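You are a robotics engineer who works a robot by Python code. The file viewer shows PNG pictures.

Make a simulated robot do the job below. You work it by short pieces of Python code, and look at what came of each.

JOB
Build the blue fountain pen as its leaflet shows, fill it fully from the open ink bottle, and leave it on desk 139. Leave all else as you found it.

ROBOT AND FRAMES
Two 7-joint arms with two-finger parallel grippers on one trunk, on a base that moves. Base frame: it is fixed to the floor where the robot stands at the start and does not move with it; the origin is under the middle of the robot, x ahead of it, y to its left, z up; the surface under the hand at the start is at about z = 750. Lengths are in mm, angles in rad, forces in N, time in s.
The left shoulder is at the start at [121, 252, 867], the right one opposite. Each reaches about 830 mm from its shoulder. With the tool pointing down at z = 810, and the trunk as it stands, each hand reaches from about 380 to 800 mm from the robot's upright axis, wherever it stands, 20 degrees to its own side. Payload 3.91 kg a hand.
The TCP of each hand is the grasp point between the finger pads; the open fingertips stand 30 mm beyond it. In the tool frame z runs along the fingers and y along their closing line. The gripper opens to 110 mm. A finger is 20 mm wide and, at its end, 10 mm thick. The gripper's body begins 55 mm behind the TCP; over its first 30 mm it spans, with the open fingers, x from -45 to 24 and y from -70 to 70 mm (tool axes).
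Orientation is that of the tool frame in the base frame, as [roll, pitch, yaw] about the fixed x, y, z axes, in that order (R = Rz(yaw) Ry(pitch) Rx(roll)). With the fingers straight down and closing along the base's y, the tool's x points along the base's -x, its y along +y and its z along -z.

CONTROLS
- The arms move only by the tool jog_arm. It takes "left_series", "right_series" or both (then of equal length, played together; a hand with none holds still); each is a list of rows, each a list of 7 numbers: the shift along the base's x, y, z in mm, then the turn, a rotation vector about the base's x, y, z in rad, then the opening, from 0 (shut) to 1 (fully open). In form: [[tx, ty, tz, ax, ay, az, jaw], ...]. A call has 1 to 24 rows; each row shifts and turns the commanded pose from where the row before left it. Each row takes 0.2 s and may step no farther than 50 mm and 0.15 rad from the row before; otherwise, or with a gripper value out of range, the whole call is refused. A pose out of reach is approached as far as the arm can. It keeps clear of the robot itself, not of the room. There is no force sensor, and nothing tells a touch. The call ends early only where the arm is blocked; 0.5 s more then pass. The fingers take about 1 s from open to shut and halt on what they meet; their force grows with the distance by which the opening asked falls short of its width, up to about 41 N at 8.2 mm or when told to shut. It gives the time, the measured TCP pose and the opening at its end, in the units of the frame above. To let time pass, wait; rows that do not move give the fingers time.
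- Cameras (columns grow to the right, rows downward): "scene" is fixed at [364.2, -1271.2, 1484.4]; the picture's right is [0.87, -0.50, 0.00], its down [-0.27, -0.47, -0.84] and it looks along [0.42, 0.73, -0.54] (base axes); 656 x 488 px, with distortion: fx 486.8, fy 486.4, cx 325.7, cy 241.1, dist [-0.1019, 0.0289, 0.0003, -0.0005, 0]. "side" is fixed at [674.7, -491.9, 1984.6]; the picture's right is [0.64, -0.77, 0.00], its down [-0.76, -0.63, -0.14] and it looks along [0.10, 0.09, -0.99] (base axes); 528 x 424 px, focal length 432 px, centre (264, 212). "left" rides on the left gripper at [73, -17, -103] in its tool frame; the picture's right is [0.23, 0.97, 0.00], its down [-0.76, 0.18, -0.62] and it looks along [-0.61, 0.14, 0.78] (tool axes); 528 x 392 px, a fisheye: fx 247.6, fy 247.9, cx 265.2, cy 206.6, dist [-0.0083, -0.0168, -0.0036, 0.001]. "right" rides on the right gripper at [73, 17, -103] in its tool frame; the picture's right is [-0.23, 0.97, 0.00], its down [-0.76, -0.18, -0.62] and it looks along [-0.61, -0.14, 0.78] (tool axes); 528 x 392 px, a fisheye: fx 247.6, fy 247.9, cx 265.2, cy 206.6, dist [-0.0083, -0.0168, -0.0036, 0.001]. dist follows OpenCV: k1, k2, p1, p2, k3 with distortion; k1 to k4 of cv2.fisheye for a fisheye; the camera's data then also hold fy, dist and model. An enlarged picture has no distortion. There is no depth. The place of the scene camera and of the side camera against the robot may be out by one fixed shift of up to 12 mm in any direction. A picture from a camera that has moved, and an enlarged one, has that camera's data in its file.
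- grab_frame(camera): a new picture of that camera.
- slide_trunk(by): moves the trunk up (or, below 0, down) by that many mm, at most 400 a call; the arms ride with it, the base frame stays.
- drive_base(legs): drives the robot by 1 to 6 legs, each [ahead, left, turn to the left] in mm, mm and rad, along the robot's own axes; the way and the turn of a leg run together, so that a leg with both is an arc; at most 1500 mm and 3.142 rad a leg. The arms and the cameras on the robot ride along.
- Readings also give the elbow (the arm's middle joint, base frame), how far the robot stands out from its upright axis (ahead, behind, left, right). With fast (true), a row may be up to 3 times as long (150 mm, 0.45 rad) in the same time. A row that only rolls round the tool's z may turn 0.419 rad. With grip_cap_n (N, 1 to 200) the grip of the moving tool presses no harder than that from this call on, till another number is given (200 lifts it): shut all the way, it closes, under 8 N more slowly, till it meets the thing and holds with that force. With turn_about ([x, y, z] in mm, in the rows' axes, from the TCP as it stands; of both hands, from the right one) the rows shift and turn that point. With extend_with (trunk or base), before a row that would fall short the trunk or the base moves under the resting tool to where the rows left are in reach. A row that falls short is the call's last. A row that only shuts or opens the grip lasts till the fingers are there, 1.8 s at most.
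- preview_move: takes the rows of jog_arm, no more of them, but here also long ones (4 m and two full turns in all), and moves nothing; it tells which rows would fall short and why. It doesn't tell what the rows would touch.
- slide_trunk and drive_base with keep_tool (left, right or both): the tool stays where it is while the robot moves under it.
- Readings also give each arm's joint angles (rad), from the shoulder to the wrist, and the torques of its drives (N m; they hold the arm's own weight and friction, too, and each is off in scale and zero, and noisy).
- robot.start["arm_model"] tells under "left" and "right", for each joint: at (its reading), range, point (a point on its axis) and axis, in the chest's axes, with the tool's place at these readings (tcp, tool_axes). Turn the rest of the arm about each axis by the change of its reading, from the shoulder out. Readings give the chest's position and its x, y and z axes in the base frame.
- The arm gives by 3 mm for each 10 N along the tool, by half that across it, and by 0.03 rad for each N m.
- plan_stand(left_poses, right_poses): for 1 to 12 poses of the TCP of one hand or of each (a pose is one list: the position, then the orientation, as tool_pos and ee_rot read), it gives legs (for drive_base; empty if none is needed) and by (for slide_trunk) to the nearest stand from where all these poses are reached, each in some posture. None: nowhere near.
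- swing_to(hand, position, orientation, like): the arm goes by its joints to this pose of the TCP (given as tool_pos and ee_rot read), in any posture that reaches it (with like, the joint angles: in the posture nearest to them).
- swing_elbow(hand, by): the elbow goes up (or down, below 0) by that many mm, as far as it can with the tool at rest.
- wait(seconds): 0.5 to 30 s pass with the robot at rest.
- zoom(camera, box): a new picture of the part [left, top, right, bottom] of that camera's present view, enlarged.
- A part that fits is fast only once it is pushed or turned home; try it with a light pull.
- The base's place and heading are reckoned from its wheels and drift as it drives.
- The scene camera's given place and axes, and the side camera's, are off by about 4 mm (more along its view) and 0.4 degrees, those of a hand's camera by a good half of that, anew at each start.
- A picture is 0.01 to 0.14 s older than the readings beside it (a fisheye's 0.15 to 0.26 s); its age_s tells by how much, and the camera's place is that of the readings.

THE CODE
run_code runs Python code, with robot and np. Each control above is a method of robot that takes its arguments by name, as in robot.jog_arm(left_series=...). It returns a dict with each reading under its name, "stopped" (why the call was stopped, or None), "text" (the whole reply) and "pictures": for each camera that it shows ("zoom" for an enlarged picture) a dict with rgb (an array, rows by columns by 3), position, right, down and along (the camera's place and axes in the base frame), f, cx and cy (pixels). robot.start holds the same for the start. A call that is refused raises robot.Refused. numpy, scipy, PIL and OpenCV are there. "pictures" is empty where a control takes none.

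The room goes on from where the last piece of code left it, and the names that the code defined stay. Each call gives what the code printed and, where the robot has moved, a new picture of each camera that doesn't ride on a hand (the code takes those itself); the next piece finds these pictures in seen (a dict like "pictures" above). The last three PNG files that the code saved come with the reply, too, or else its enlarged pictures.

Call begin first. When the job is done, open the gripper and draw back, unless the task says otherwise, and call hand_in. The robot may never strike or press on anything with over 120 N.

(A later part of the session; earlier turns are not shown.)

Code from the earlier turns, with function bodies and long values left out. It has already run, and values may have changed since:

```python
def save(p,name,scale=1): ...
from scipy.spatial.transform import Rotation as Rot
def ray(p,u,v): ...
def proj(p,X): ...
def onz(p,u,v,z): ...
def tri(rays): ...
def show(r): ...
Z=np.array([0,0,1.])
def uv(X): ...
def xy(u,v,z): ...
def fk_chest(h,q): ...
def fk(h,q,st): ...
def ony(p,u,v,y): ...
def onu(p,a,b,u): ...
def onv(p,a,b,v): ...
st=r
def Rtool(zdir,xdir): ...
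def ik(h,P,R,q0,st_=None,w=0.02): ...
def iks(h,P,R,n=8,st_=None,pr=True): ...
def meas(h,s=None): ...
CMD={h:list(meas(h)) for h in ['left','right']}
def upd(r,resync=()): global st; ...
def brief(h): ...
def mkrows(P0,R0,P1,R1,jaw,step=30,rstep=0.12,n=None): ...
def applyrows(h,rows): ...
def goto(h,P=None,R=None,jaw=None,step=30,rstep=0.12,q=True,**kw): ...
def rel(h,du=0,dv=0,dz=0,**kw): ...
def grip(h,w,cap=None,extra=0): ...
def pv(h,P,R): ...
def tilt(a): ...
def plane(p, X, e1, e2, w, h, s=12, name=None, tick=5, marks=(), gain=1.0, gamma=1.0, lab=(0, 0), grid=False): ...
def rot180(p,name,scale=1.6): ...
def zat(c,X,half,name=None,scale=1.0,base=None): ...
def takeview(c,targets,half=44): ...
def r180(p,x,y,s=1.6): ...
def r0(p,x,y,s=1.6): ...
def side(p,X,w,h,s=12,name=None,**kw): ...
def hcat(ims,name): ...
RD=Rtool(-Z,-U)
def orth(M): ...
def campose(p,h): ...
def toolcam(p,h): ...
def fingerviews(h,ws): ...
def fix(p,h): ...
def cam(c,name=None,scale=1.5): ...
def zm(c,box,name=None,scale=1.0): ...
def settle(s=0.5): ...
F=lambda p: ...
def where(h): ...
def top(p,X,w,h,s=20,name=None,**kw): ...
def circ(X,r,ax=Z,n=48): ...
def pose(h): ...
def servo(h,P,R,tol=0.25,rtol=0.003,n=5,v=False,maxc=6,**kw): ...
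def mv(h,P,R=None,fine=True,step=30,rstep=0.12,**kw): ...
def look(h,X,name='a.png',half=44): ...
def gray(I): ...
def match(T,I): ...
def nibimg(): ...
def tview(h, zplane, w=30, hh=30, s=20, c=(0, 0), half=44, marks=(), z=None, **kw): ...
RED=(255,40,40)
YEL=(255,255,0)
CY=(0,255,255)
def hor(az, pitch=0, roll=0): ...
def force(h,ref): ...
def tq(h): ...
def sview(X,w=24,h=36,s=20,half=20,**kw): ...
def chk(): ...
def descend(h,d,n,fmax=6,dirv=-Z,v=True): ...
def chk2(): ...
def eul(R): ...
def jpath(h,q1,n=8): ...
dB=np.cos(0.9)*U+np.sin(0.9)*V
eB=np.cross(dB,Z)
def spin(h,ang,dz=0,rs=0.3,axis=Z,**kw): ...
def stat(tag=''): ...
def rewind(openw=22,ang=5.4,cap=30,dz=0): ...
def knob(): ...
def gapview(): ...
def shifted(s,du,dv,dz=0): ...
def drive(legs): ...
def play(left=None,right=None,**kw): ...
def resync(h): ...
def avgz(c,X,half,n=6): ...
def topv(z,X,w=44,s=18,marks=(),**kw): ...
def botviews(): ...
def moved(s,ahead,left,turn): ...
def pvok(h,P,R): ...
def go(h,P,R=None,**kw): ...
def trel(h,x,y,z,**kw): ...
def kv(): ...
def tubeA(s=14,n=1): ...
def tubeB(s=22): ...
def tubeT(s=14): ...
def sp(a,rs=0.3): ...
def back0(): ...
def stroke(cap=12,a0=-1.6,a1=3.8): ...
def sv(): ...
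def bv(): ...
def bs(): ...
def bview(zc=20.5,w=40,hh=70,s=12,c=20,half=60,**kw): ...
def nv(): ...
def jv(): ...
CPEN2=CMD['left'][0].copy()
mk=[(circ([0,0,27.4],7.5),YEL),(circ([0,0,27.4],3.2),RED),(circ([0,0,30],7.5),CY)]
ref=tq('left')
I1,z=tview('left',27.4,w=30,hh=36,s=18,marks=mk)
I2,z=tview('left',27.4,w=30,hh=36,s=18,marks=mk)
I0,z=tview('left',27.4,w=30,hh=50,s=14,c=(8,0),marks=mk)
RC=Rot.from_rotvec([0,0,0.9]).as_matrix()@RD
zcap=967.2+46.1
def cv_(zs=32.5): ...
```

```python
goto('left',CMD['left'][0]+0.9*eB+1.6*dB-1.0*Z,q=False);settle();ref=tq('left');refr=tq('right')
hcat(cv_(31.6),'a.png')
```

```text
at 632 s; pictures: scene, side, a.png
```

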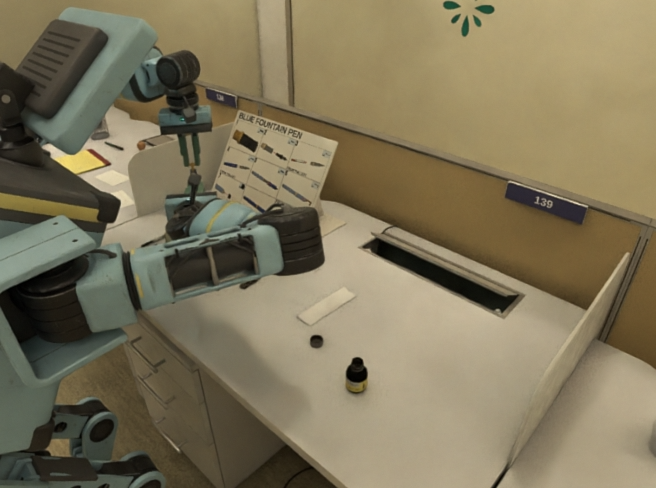

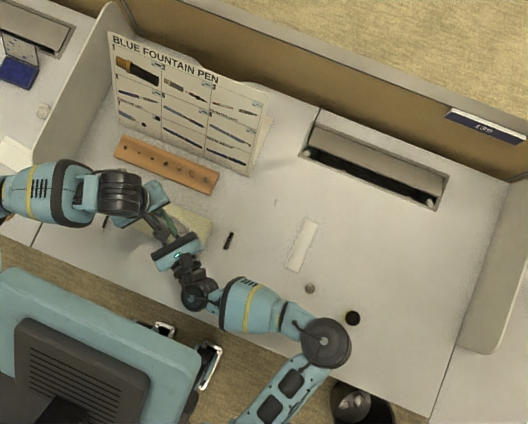

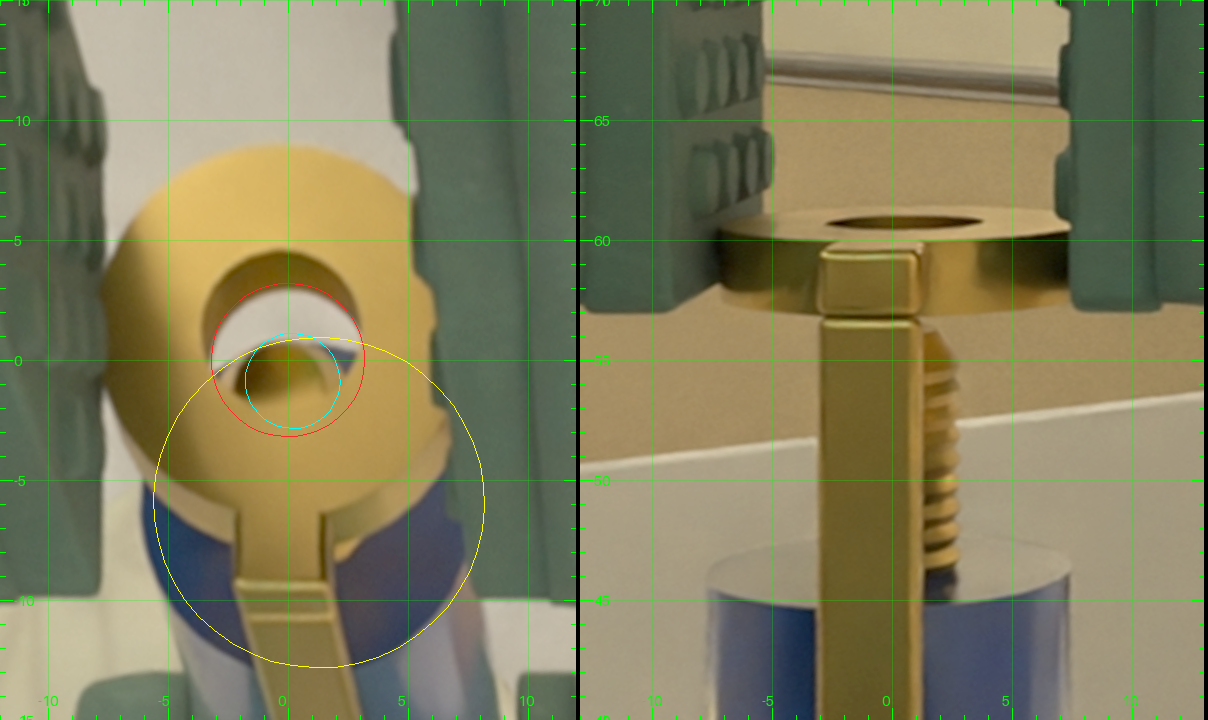

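```python
goto('left',CMD['left'][0]-0.5*eB-0.15*dB-1.0*Z,q=False);settle()
a=cv_(30.6)
descend('left',1.5,2,3)
b_=cv_(27.6)
hcat(a+b_,'a.png')
```

```text
cmd [ 530.7 -390.5 1051.8] cam [ 531.2 -390.1 1053.2] read [ 529.7 -390.4 1052.4] F [-0.1 -2.8 -0.6] w 13.7
cmd [ 530.7 -390.5 1050.3] cam [ 530.  -388.8 1051.1] read [ 529.5 -389.2 1051. ] F [ 0.  -1.5 -0.9] w 13.7
at 635 s; pictures: scene, side
```

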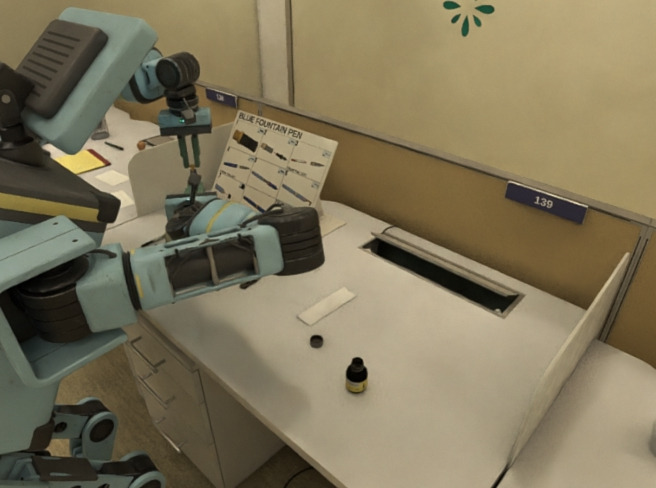

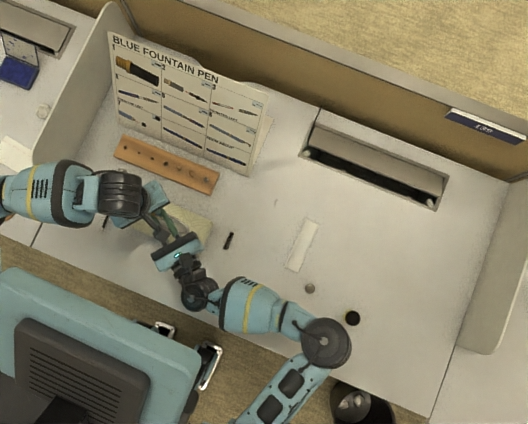

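```python
hcat(b_,'a.png')
descend('left',1.4,8,4)
hcat([tview('left',27.4,w=24,hh=30,s=24,marks=mk)[0],bview(w=26,hh=30,s=24,c=48,half=44)],'b.png')
```

```text
cmd [ 530.7 -390.5 1048.9] cam [ 529.4 -390.1 1049.8] read [ 530.4 -391.  1048.1] F [-1.2 -1.3 -0.8] w 13.7
cmd [ 530.7 -390.5 1047.5] cam [ 530.  -388.2 1048.7] read [ 530.1 -390.6 1049.1] F [-0.7 -2.4 -0.2] w 13.7
cmd [ 530.7 -390.5 1046.1] cam [ 529.4 -389.9 1047.1] read [ 530.  -390.9 1046.9] F [ 1.  -2.1 -1.7] w 13.7
cmd [ 530.7 -390.5 1044.7] cam [ 528.3 -390.6 1045.6] read [ 530.  -390.7 1044.7] F [ 0.5 -1.9 -0.8] w 13.7
cmd [ 530.7 -390.5 1043.3] cam [ 529.7 -389.9 1045.1] read [ 530.1 -390.6 1044.8] F [-0.3 -1.7 -0.5] w 13.7
cmd [ 530.7 -390.5 1041.9] cam [ 530.  -389.2 1043.5] read [ 530.3 -390.9 1042.4] F [-0.2 -1.7  0.8] w 13.7
cmd [ 530.7 -390.5 1040.5] cam [ 530.3 -389.5 1042.9] read [ 530.4 -391.  1041.7] F [ 1.2 -1.5  2.2] w 13.7
cmd [ 530.7 -390.5 1039.1] cam [ 530.5 -389.6 1042.4] read [ 529.9 -391.3 1041.9] F [-0.  -1.1  3.6] w 13.7
at 643 s; pictures: scene, side, a.png, b.png
```

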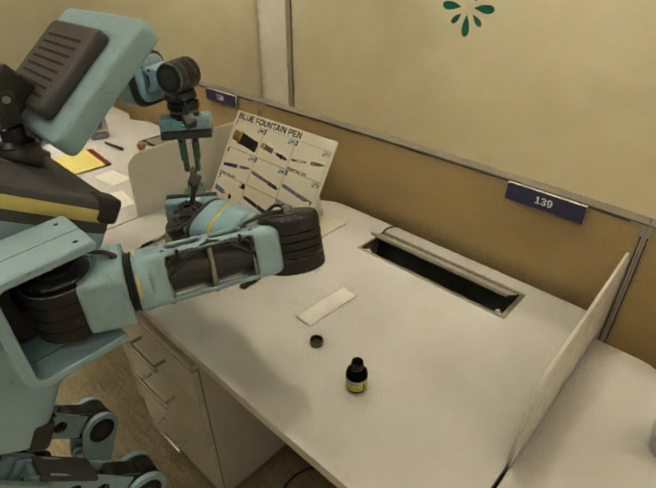

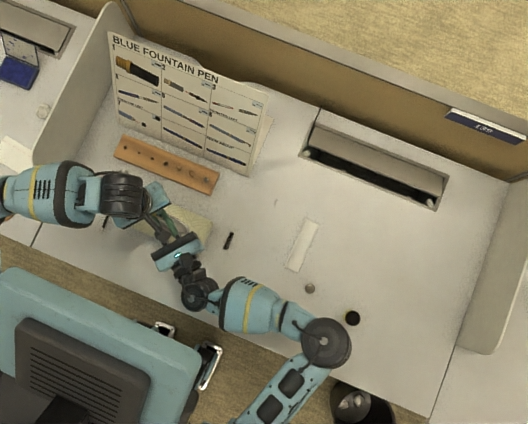

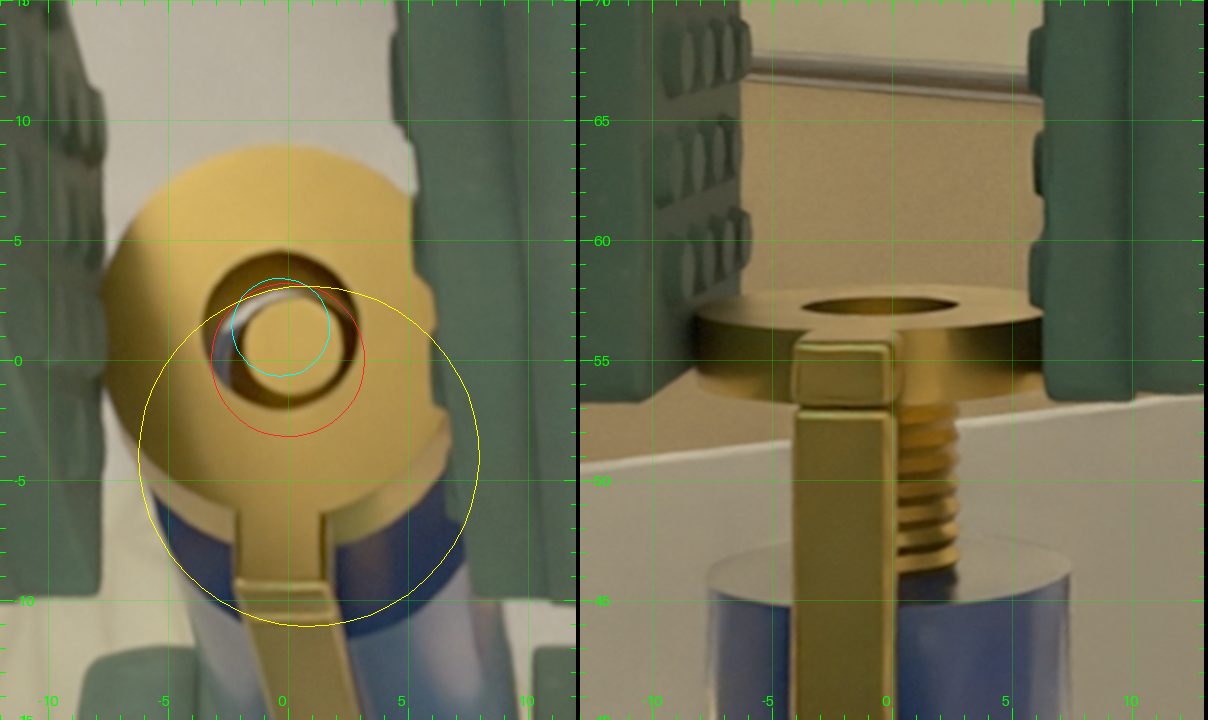

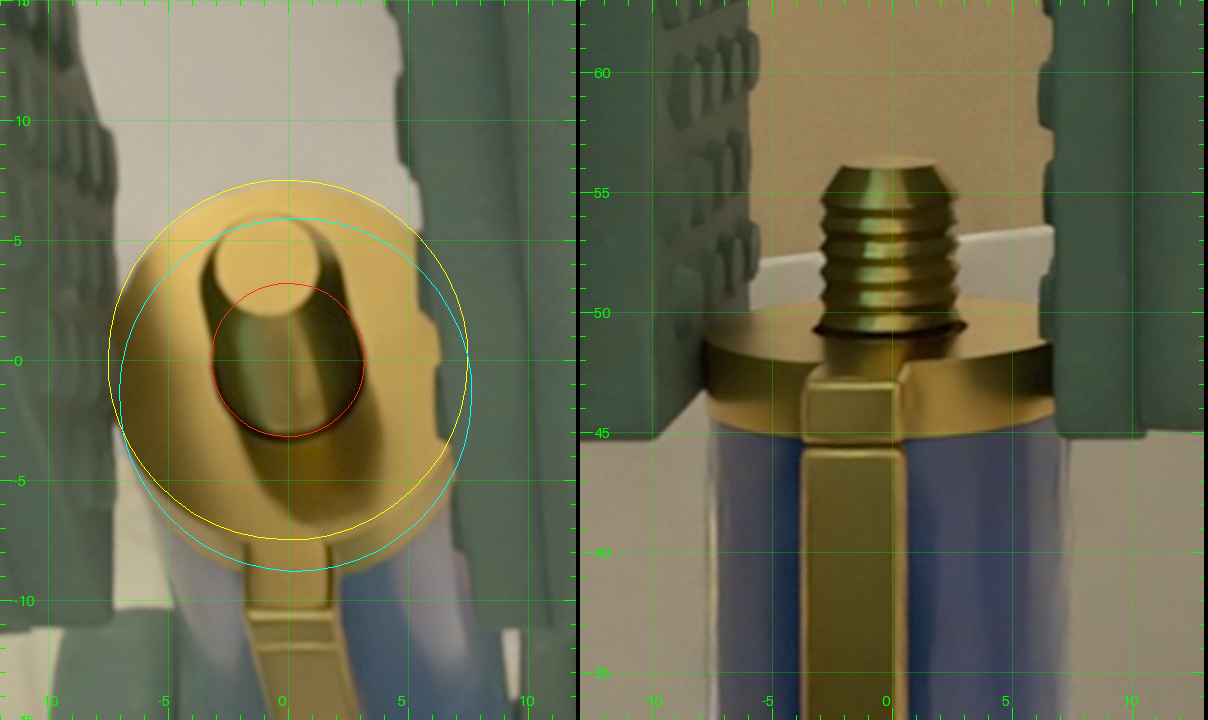

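```python
rel('left',0,0,2.2,q=False);grip('left',26);rel('left',0,0,6,q=False,step=3);grip('left',9);settle();ref=tq('left')
descend('left',1.6,8,10)
i0=bview(w=26,hh=30,s=20,c=48,half=44)
rel('left',0,0,12,q=False,step=4);grip('left',26);settle();CPEN3=CMD['left'][0].copy();where('left')
i1=bview(w=26,hh=30,s=20,c=48,half=44)
rel('left',0,0,30,q=False,step=15)
FIN=np.array([678.3,-424.2])
go('left',xy(610,-400,1080),RD,step=25,q=False)
go('left',xy(670,-420,1040),RD,step=25,q=False)
go('left',xy(*FIN,845),RD,step=25);settle();where('left')
I,z=tview('left',65,w=30,hh=36,s=18,marks=[(circ([0,0,65],7.3),YEL),(circ([0,0,52],4),RED)])
hcat([i0,i1,I],'a.png')
```

```text
left width 26.0
left width 9.6
cmd [ 530.7 -390.5 1045.7] cam [ 530.3 -389.3 1045.9] read [ 528.4 -391.2 1045.1] F [-1.3  0.7 -0.3] w 9.6
cmd [ 530.7 -390.5 1044.1] cam [ 530.3 -389.3 1045.4] read [ 528.5 -391.1 1044.6] F [0.8 0.4 1.2] w 9.6
cmd [ 530.7 -390.5 1042.5] cam [ 529.6 -389.7 1046. ] read [ 530.6 -390.6 1044.5] F [ 1.3 -0.2  4.1] w 9.6
cmd [ 530.7 -390.5 1040.9] cam [ 529.6 -389.7 1045.7] read [ 530.6 -390.6 1044.2] F [1.1 1.  6.4] w 9.6
cmd [ 530.7 -390.5 1039.3] cam [ 531.1 -389.9 1043.6] read [ 528.8 -390.  1043.7] F [ 1.4 -0.1  9.9] w 9.6
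cmd [ 530.7 -390.5 1037.7] cam [ 531.3 -389.8 1043.2] read [ 529.  -389.9 1043.3] F [ 0.3  2.1 11.5] w 9.6
left width 25.8
left campose [ 529.51 -389.39 1050.41] cmd [ 530.72 -390.47 1049.7 ] read [ 529.8 -391.1 1051. ] rot [0.0008, -0.0017, 0.0027]
left uvz [ 676.  -424.4  842.8] cmd [ 678.3 -424.2  845. ] roterr [-0.003, -0.001, 0.005] w 25.8 q [2.063, 0.063, -1.613, 0.827, 1.564, -1.496, 0.771] t 660.6
left campose [ 676.42 -422.78  845.69] cmd [ 678.3 -424.2  845. ] read [ 675.9 -423.8  842.8] rot [-0.004, -0.0007, 0.0038]
at 661 s; pictures: scene, side, a.png
```

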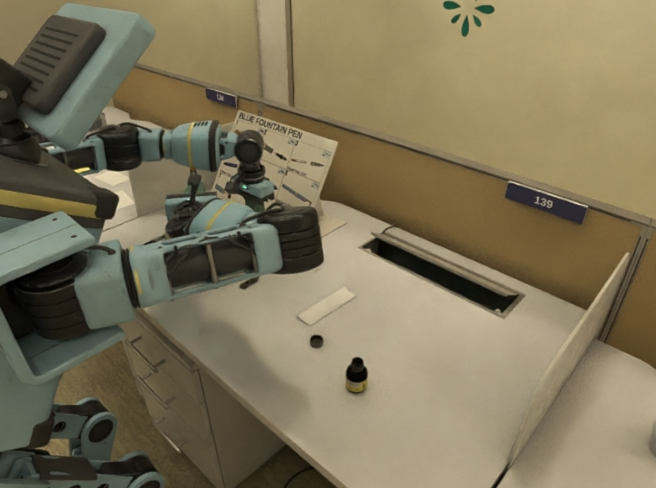

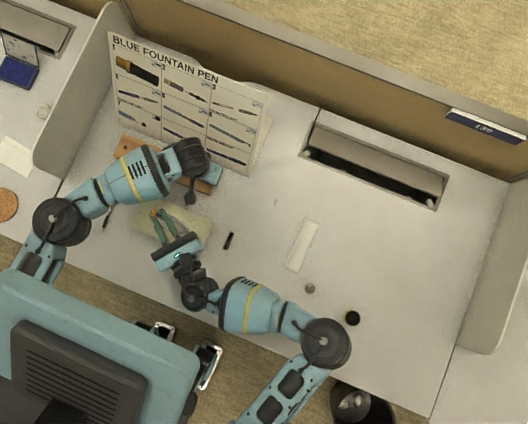

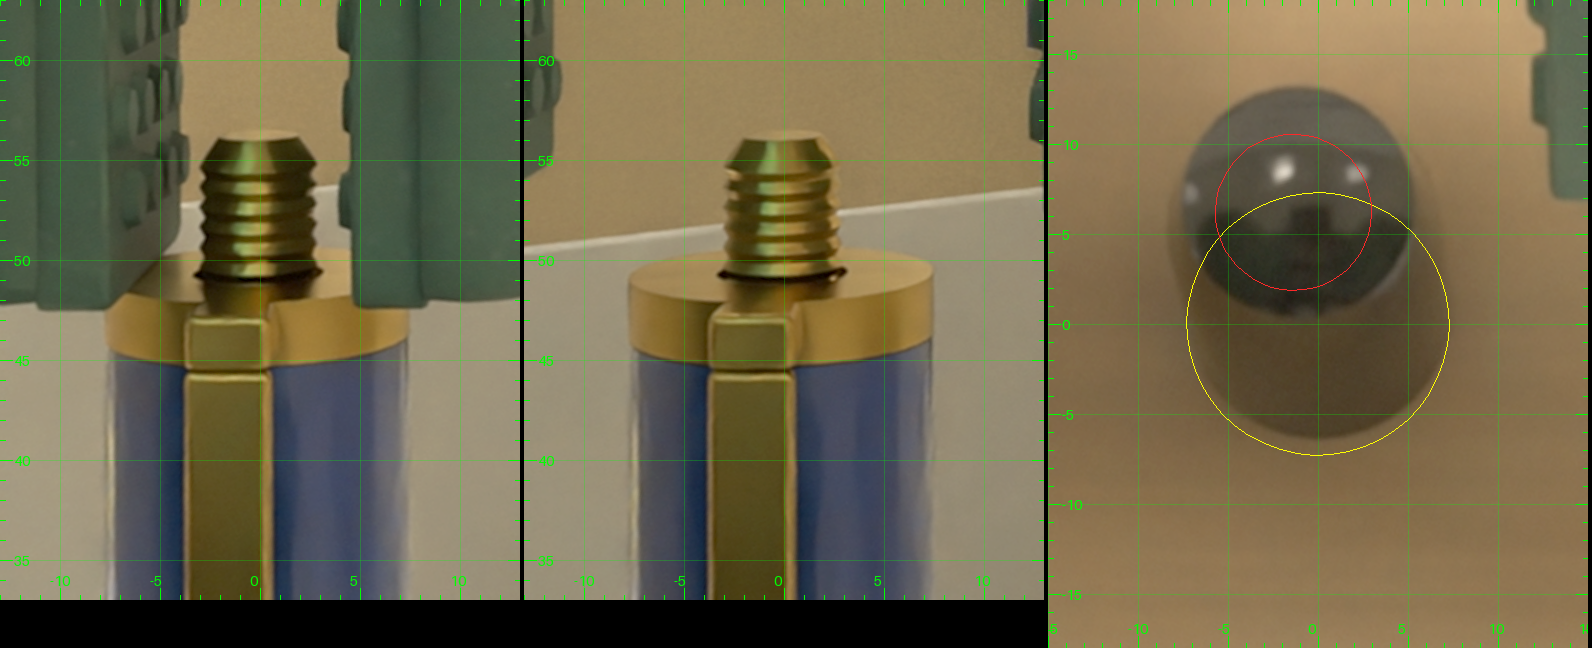

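```python
rel('left',0.6,0,-28,step=8,q=False);settle();ref=tq('left')
descend('left',1.5,6,3)
I0,z=tview('left',30,w=30,hh=30,s=20,marks=[(circ([0,0,30],7.25),YEL)])
I0.save('a.png')
```

```text
cmd [ 678.9 -424.2  815.5] cam [ 676.9 -423.9  816.6] read [ 677.8 -423.5  815.4] F [-0.8  1.1  0.2] w 25.8
cmd [ 678.9 -424.2  814. ] cam [ 676.3 -422.9  814. ] read [ 677.1 -423.6  814.7] F [-0.5  1.5  0.3] w 25.8
cmd [ 678.9 -424.2  812.5] cam [ 678.6 -423.5  812.8] read [ 678.8 -423.7  812.9] F [-0.2  0.3 -0.8] w 25.8
cmd [ 678.9 -424.2  811. ] cam [ 679.  -422.1  811.2] read [ 678.5 -424.3  811.2] F [-1.   1.8 -0.1] w 25.8
cmd [ 678.9 -424.2  809.5] cam [ 676.3 -423.3  810.7] read [ 677.  -423.4  809.5] F [-1.3  2.3  1.1] w 25.8
cmd [ 678.9 -424.2  808. ] cam [ 676.2 -423.4  810.6] read [ 677.  -423.4  809.4] F [-1.9  1.8  3.7] w 25.8
at 669 s; pictures: scene, side, a.png
```

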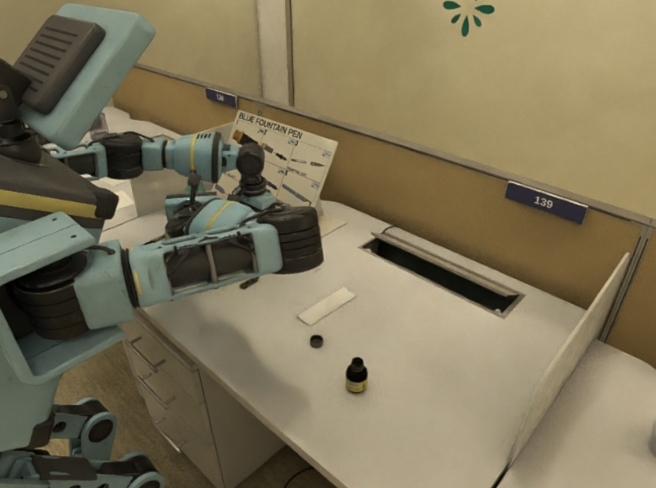

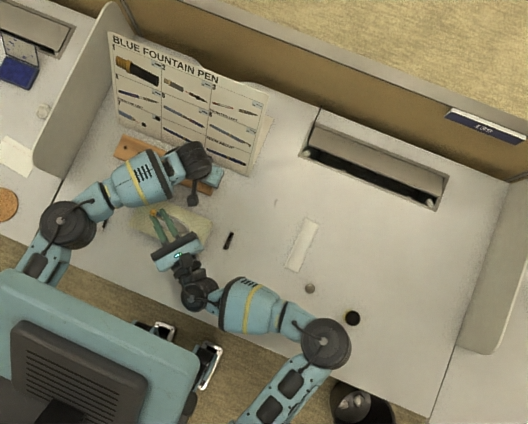

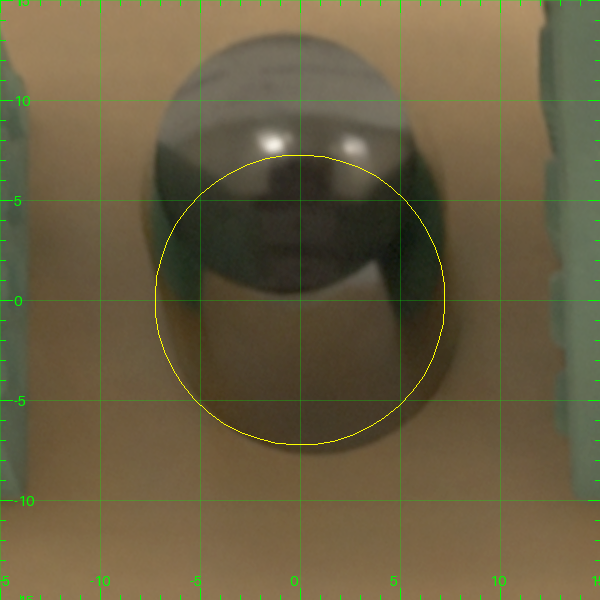

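```python
rel('left',0,0,3.2,q=False);rel('left',-0.4,-0.7,0,q=False);settle()
mk=[(circ([0,0,31.3],7.25),YEL)]
I0,z=tview('left',31.3,w=30,hh=30,s=20,marks=mk)
grip('left',0,cap=22);settle();ref=tq('left')
rel('left',0,0,4,step=2,q=False);settle();print(force('left',ref),st['left_width'])
rel('left',0,0,20,step=5,q=False);settle();print(force('left',ref),st['left_width'])
I1,z=tview('left',31.3,w=30,hh=44,s=16,c=(4,0),marks=mk);hcat([I0,I1],'a.png')
```

```text
left width 14.1
[ 1.98 -0.43  0.08] 14.0
[-0.8  -0.12  0.71] 14.0
at 675 s; pictures: scene, side, a.png
```

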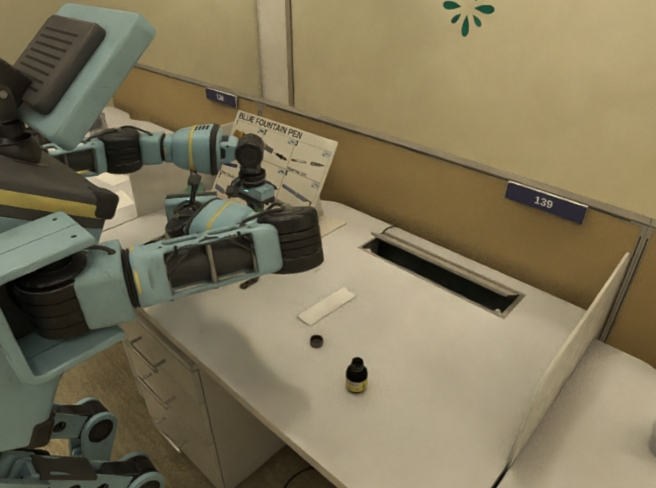

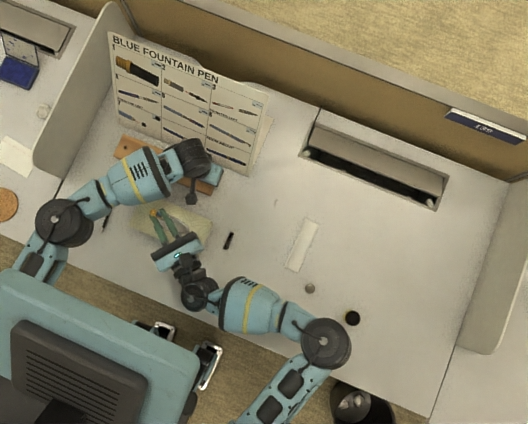

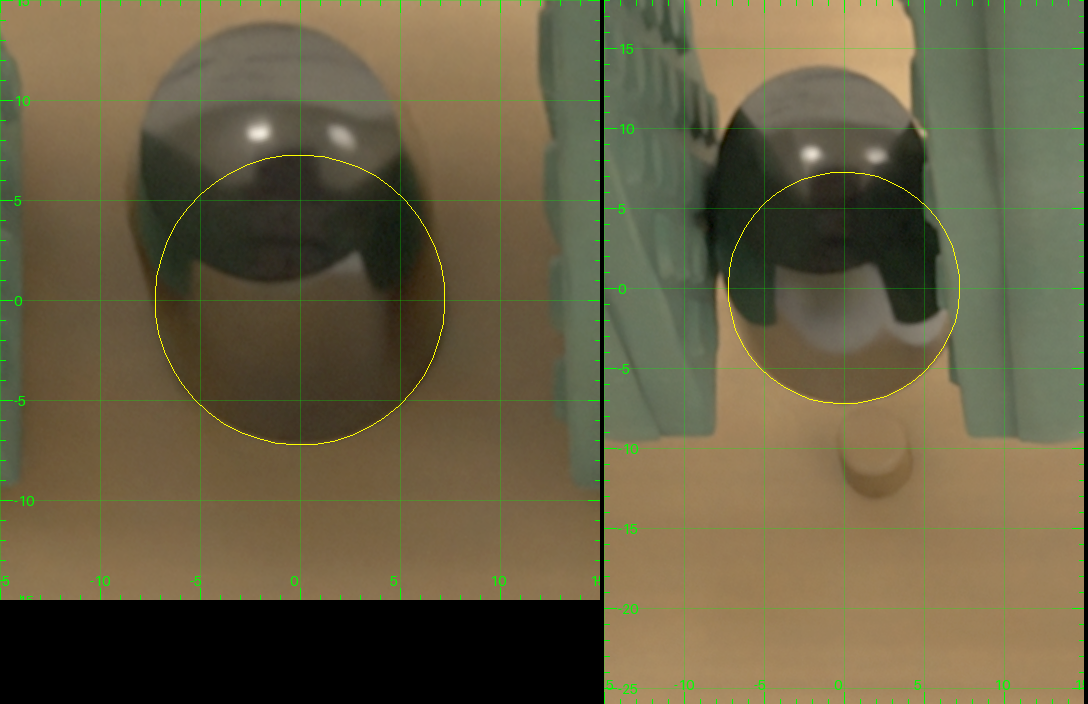

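```python
go('left',xy(675,-424,1050),RD,step=25,q=False)
go('left',xy(610,-400,1080),RC,step=20,q=False)
go('left',np.r_[CPEN3[:2],1075],RC,step=15,q=False)
go('left',np.r_[CPEN3[:2],1055],RC,step=6);settle();where('left')
def fv(zr):
    I,z=tview('left',31.3,w=26,hh=30,s=24,c=(2,0),marks=[(circ([0,0,31.3],7.25),RED),(circ([0,0,zr],7.55),YEL),(circ([0,0,zr+3],7.55),CY)])
    return [I,bview(w=26,hh=30,s=24,c=57,half=44)]
hcat(fv(40.7),'a.png')
```

```text
left uvz [ 530.2 -390.7 1056.4] cmd [ 530.7 -390.5 1055. ] roterr [0.002, 0.001, 0.004] w 14.0 q [2.487, 0.41, -1.534, 1.592, 1.911, -1.744, 2.119] t 682.0
left campose [ 529.97 -390.67 1056.8 ] cmd [ 530.72 -390.47 1055.  ] read [ 530.2 -390.6 1056.6] rot [0.0044, 0.0031, 0.0041]
at 683 s; pictures: scene, side, a.png
```

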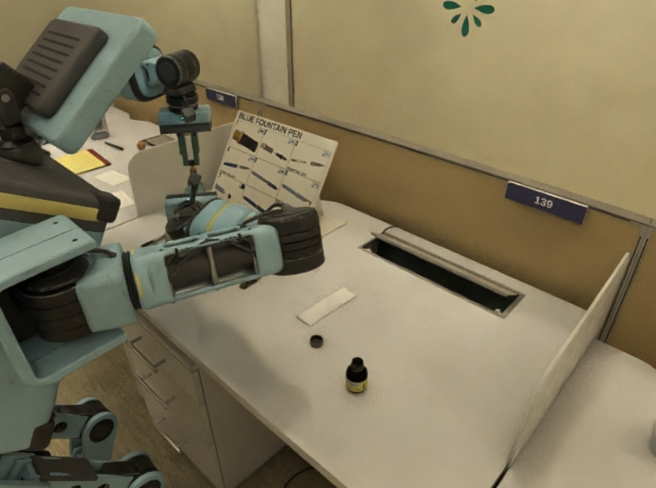

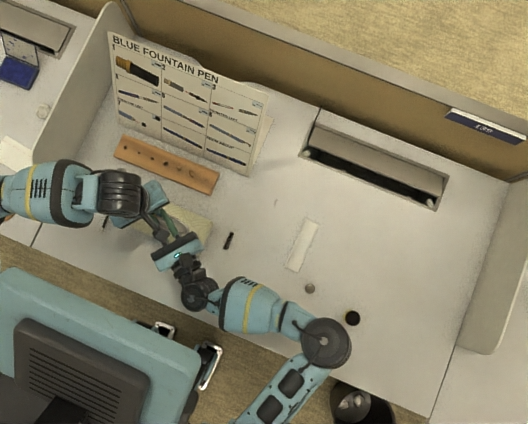

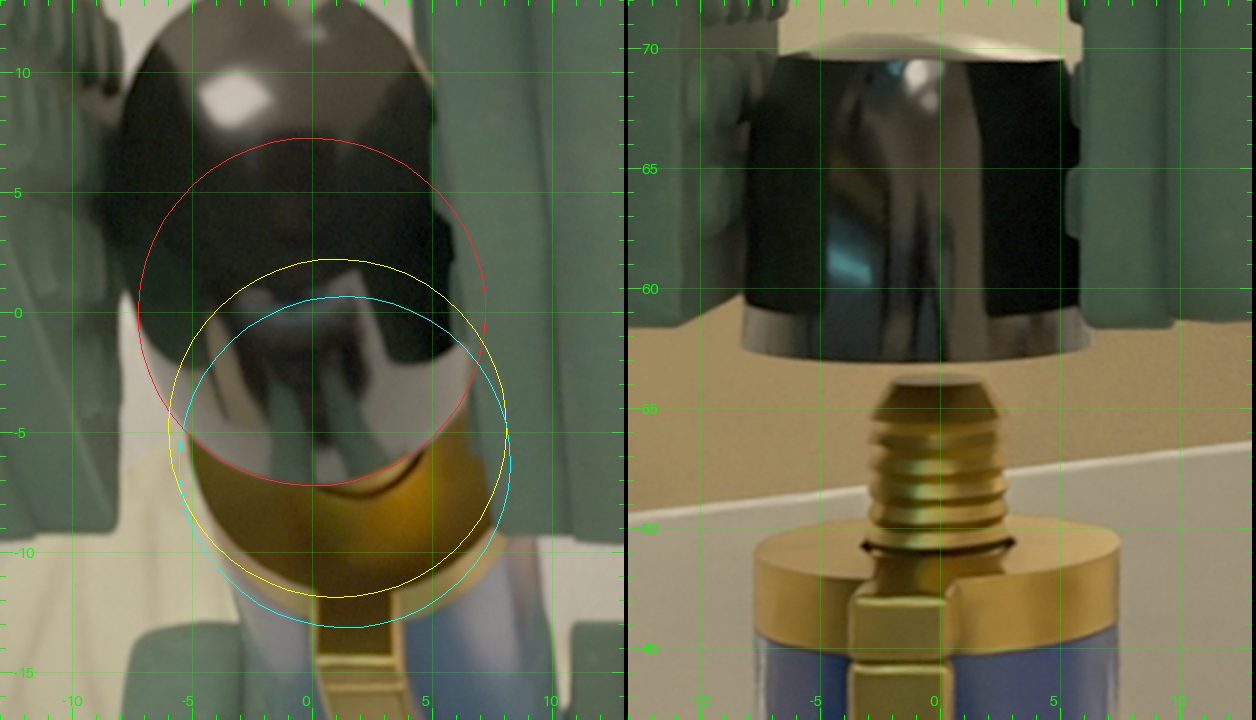

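```python
goto('left',CMD['left'][0]+0.7*eB-0.1*dB,q=False);assert spin('left',0.6,rs=0.3);settle();ref=tq('left');refr=tq('right')
def fb(): return bview(w=22,hh=24,s=20,c=54,half=44)
ims=[fb()]
descend('left',1.3,9,3)
ims.append(fb());hcat(ims,'a.png');print(force('right',refr))
```

```text
cmd [ 531.2 -391.  1053.7] cam [ 530.5 -389.9 1054.7] read [ 530.7 -390.7 1054.9] F [-0.3  0.2 -0.7] w 14.0
cmd [ 531.2 -391.  1052.4] cam [ 530.4 -390.3 1053.5] read [ 530.5 -392.  1054.2] F [ 0.  -1.3 -1. ] w 14.0
cmd [ 531.2 -391.  1051.1] cam [ 530.3 -389.8 1052.7] read [ 529.5 -390.8 1052.3] F [ 0.3 -1.2 -0.5] w 14.0
cmd [ 531.2 -391.  1049.8] cam [ 530.1 -390.5 1052.3] read [ 528.4 -391.2 1049.5] F [-0.8 -1.2 -1. ] w 14.0
cmd [ 531.2 -391.  1048.5] cam [ 530.1 -390.7 1051.9] read [ 529.5 -391.7 1049.9] F [ 1.4 -1.3  0.6] w 14.0
cmd [ 531.2 -391.  1047.2] cam [ 528.6 -391.2 1050.1] read [ 529.4 -391.4 1049.6] F [ 0.5 -0.3  2.8] w 14.0
cmd [ 531.2 -391.  1045.9] cam [ 528.6 -391.2 1049.7] read [ 529.5 -391.4 1049.2] F [ 1.2 -0.1  5.5] w 14.0
[ 0.67  0.29 -6.78]
at 691 s; pictures: scene, side, a.png
```

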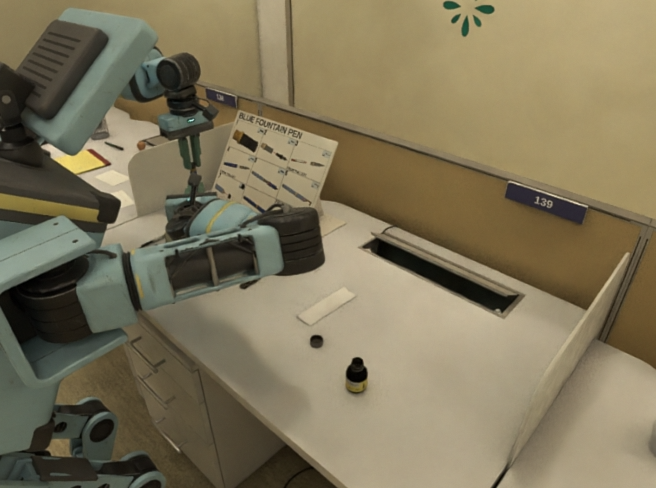

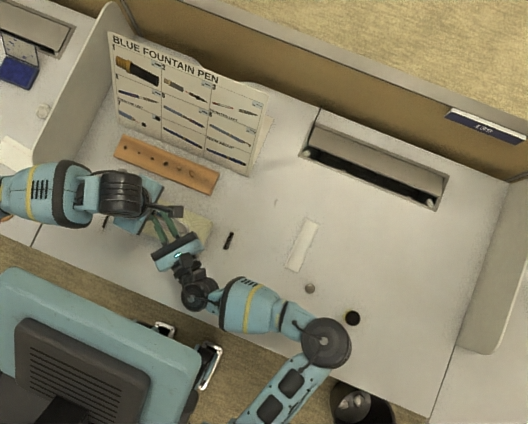

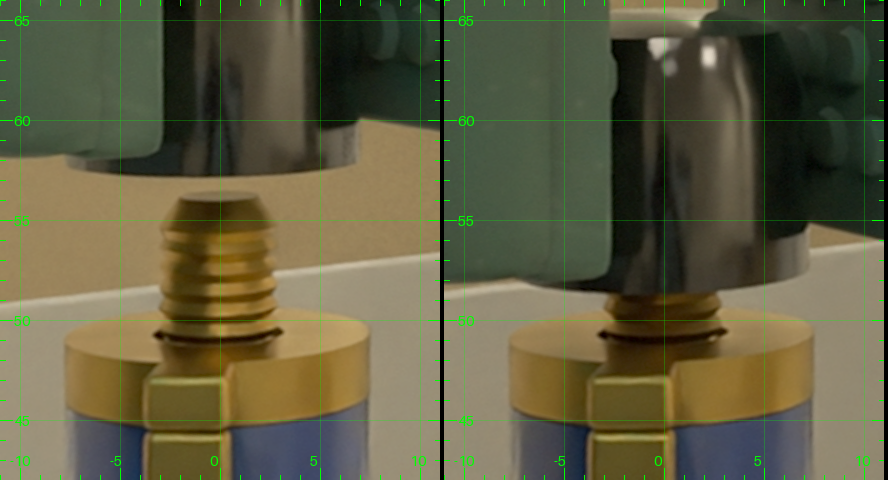

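```python
rel('left',0,0,1.0,q=False)
ims=[]
ok=spin('left',-5.3,dz=-0.9);settle();stat();ims.append(fb())
if ok:
    rel('left',0,0,1.8,q=False);grip('left',26);spin('left',5.3,rs=0.4);settle();ims.append(fb());where('left')
hcat(ims,'a.png')
```

```text
q7 -2.56 t7 -0.02 z 1048.9 cmdz 1046.0 Fr [-0.8  0.  -2.8] w 14.0 14.1 yawerr 0.000 t 700.8
left width 25.7
left campose [ 529.86 -390.57 1050.42] cmd [ 531.2  -390.98 1047.8 ] read [ 530.8 -390.7 1049.1] rot [-0.0018, 0.0041, 0.0054]
at 706 s; pictures: scene, side, a.png
```

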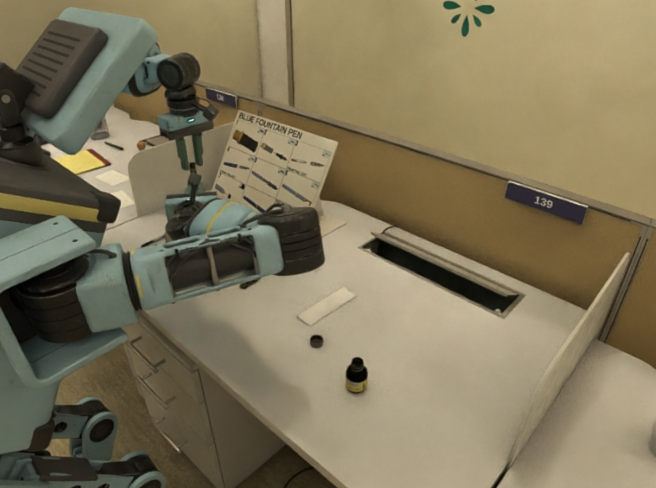

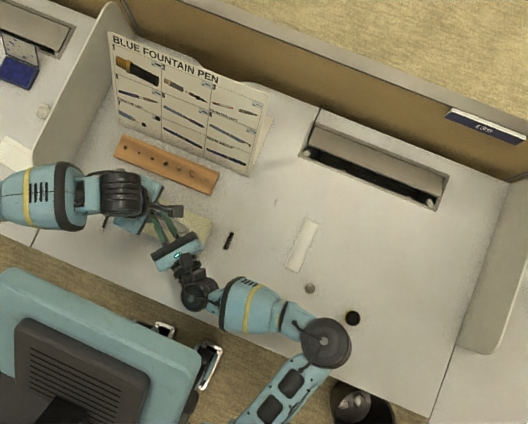

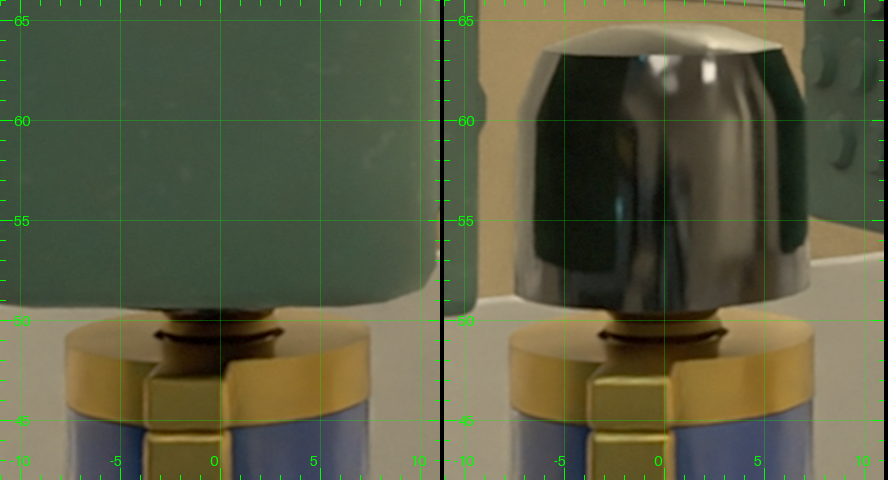

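```python
ims=[]
for s_ in range(2):
    grip('left',0,cap=22);rel('left',0,0,-1.0,q=False)
    ok=spin('left',-5.3,dz=-0.9);settle();stat()
    if not ok: break
    rel('left',0,0,1.0,q=False);grip('left',26);assert spin('left',5.3,rs=0.4);settle();ims.append(fb());where('left')
hcat(ims,'a.png')
```

```text
left width 13.7
 q7 -2.56 t7 0.13 z 1048.9 cmdz 1045.9 Fr [ 0.8  1.8 -0.1] w 13.7 14.1 yawerr 0.002 t 716.0
left width 25.5
left campose [ 530.25 -390.89 1048.47] cmd [ 531.2  -390.98 1046.9 ] read [ 529.7 -392.  1049.3] rot [0.0006, 0.0017, 0.0025]
left width 14.3
 q7 -2.56 t7 0.07 z 1049.7 cmdz 1045.0 Fr [ 0.9  1.3 -0.2] w 13.5 14.1 yawerr -0.001 t 731.0
left width 26.0
left campose [ 530.12 -391.62 1048.85] cmd [ 531.2  -390.98 1046.  ] read [ 529.5 -391.6 1048.8] rot [-0.0036, 0.0015, 0.0061]
at 736 s; pictures: scene, side, a.png
```

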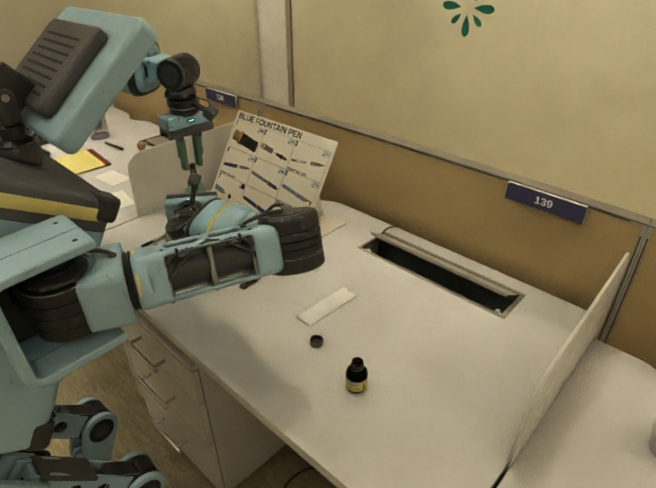

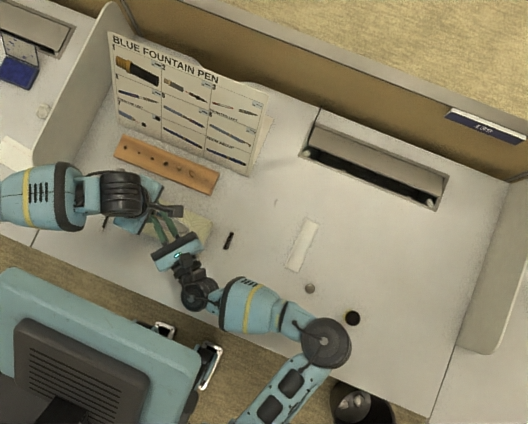

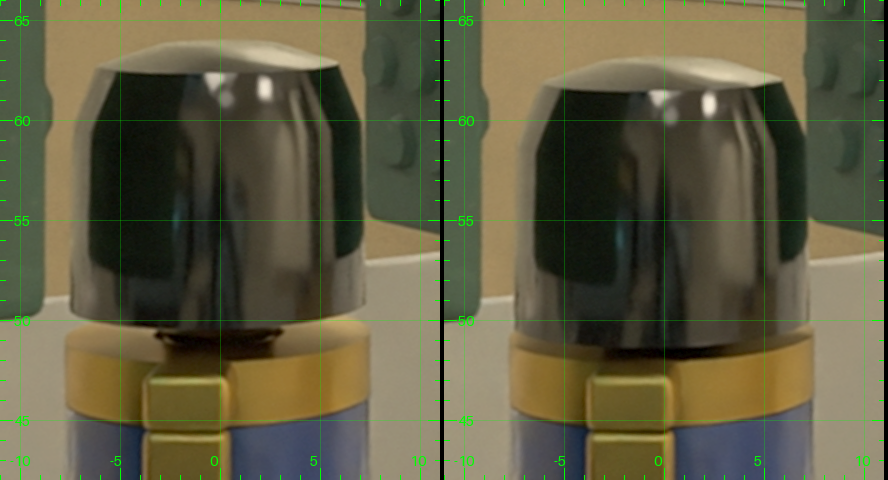

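```python
def t7avg(n=6):
    a=[]
    for i in range(n): settle();a.append(st['left_joint torques'][6])
    return round(float(np.mean(a)),3)
rel('left',0,0,-1.3,q=False);print('free',t7avg())
grip('left',0,cap=26)
ims=[]
for k in range(5):
    ok=spin('left',-1.06,rs=0.15);print(st['left_joint angles'][6],t7avg(),force('right',refr).round(1));ims.append(bview(w=18,hh=14,s=18,c=49,half=44))
    if not ok: break
grip('left',26);assert spin('left',5.3,rs=0.4);settle()
hcat(ims,'a.png');fb().save('b.png')
```

```text
free -0.008
left width 13.4
1.609 0.028 [ 0.2 -0.2 -0.2]
0.588 0.002 [ 1.5 -0.1 -0.4]
-0.445 0.035 [-0.2  0.5  0.2]
-1.501 -0.085 [ 0.3 -0.4 -0.6]
-2.552 -0.145 [0.6 0.7 0.3]
left width 25.4
at 770 s; pictures: scene, side, a.png, b.png
```

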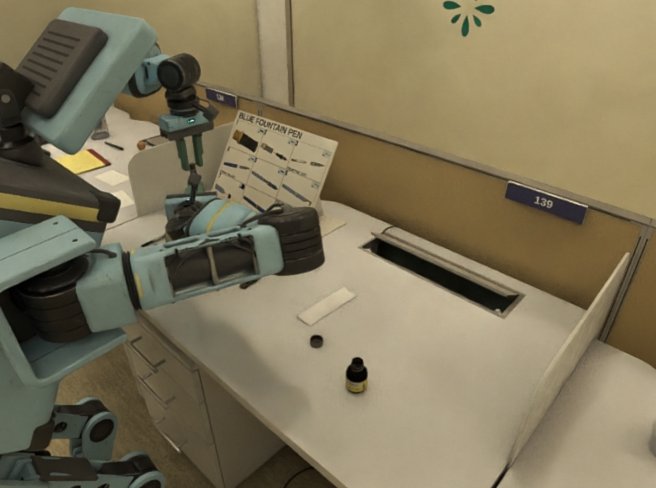

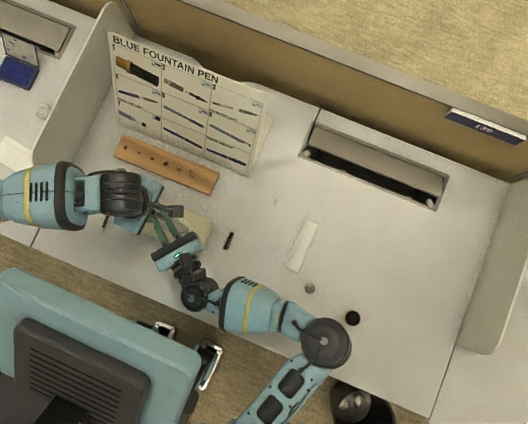

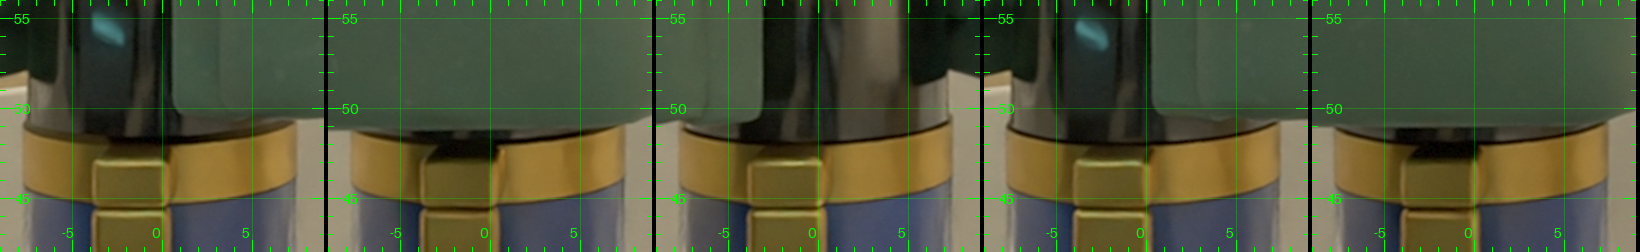

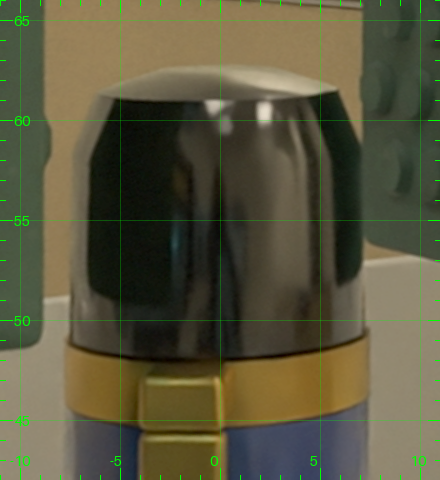

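```python
grip('left',0,cap=32);ims=[fb()]
for k in range(2):
    spin('left',-0.3,rs=0.1);print(t7avg(4))
ims.append(fb());ref=tq('left');refr=tq('right')
rel('left',0,0,3,q=False);settle();print(force('left',ref),force('right',refr));ims.append(fb());rel('left',0,0,-3,q=False)
grip('left',30);settle();ims.append(fb());hcat(ims,'a.png')
rel('left',0,0,45,step=15,q=False)
go('left',xy(530,-300,1110),RD,step=25,q=False)
go('left',xy(560,-220,1040),hor(-1.5,0.5,np.pi),step=20,rstep=0.1);settle();print(uv(st['left_elbow']))
X=xy(530,-390,950);b=cam('left');z=zat('left',X,85,base=b);side(z,X,50,190,5,name='b.png',gamma=.7)
```

```text
left width 13.7
-0.263
-0.105
[-0.06  2.34 -3.09] [0.49 1.68 3.33]
left width 29.8
left uvz [ 558.  -220.8 1043.3] cmd [ 560. -220. 1040.] roterr [-0.003, -0.001, 0.006] w 29.8 q [1.902, 1.112, -1.114, 1.646, 2.391, -1.23, -1.028] t 785.9
[ 271.48   61.71 1052.7 ]
at 786 s; pictures: scene, side, a.png, b.png
```

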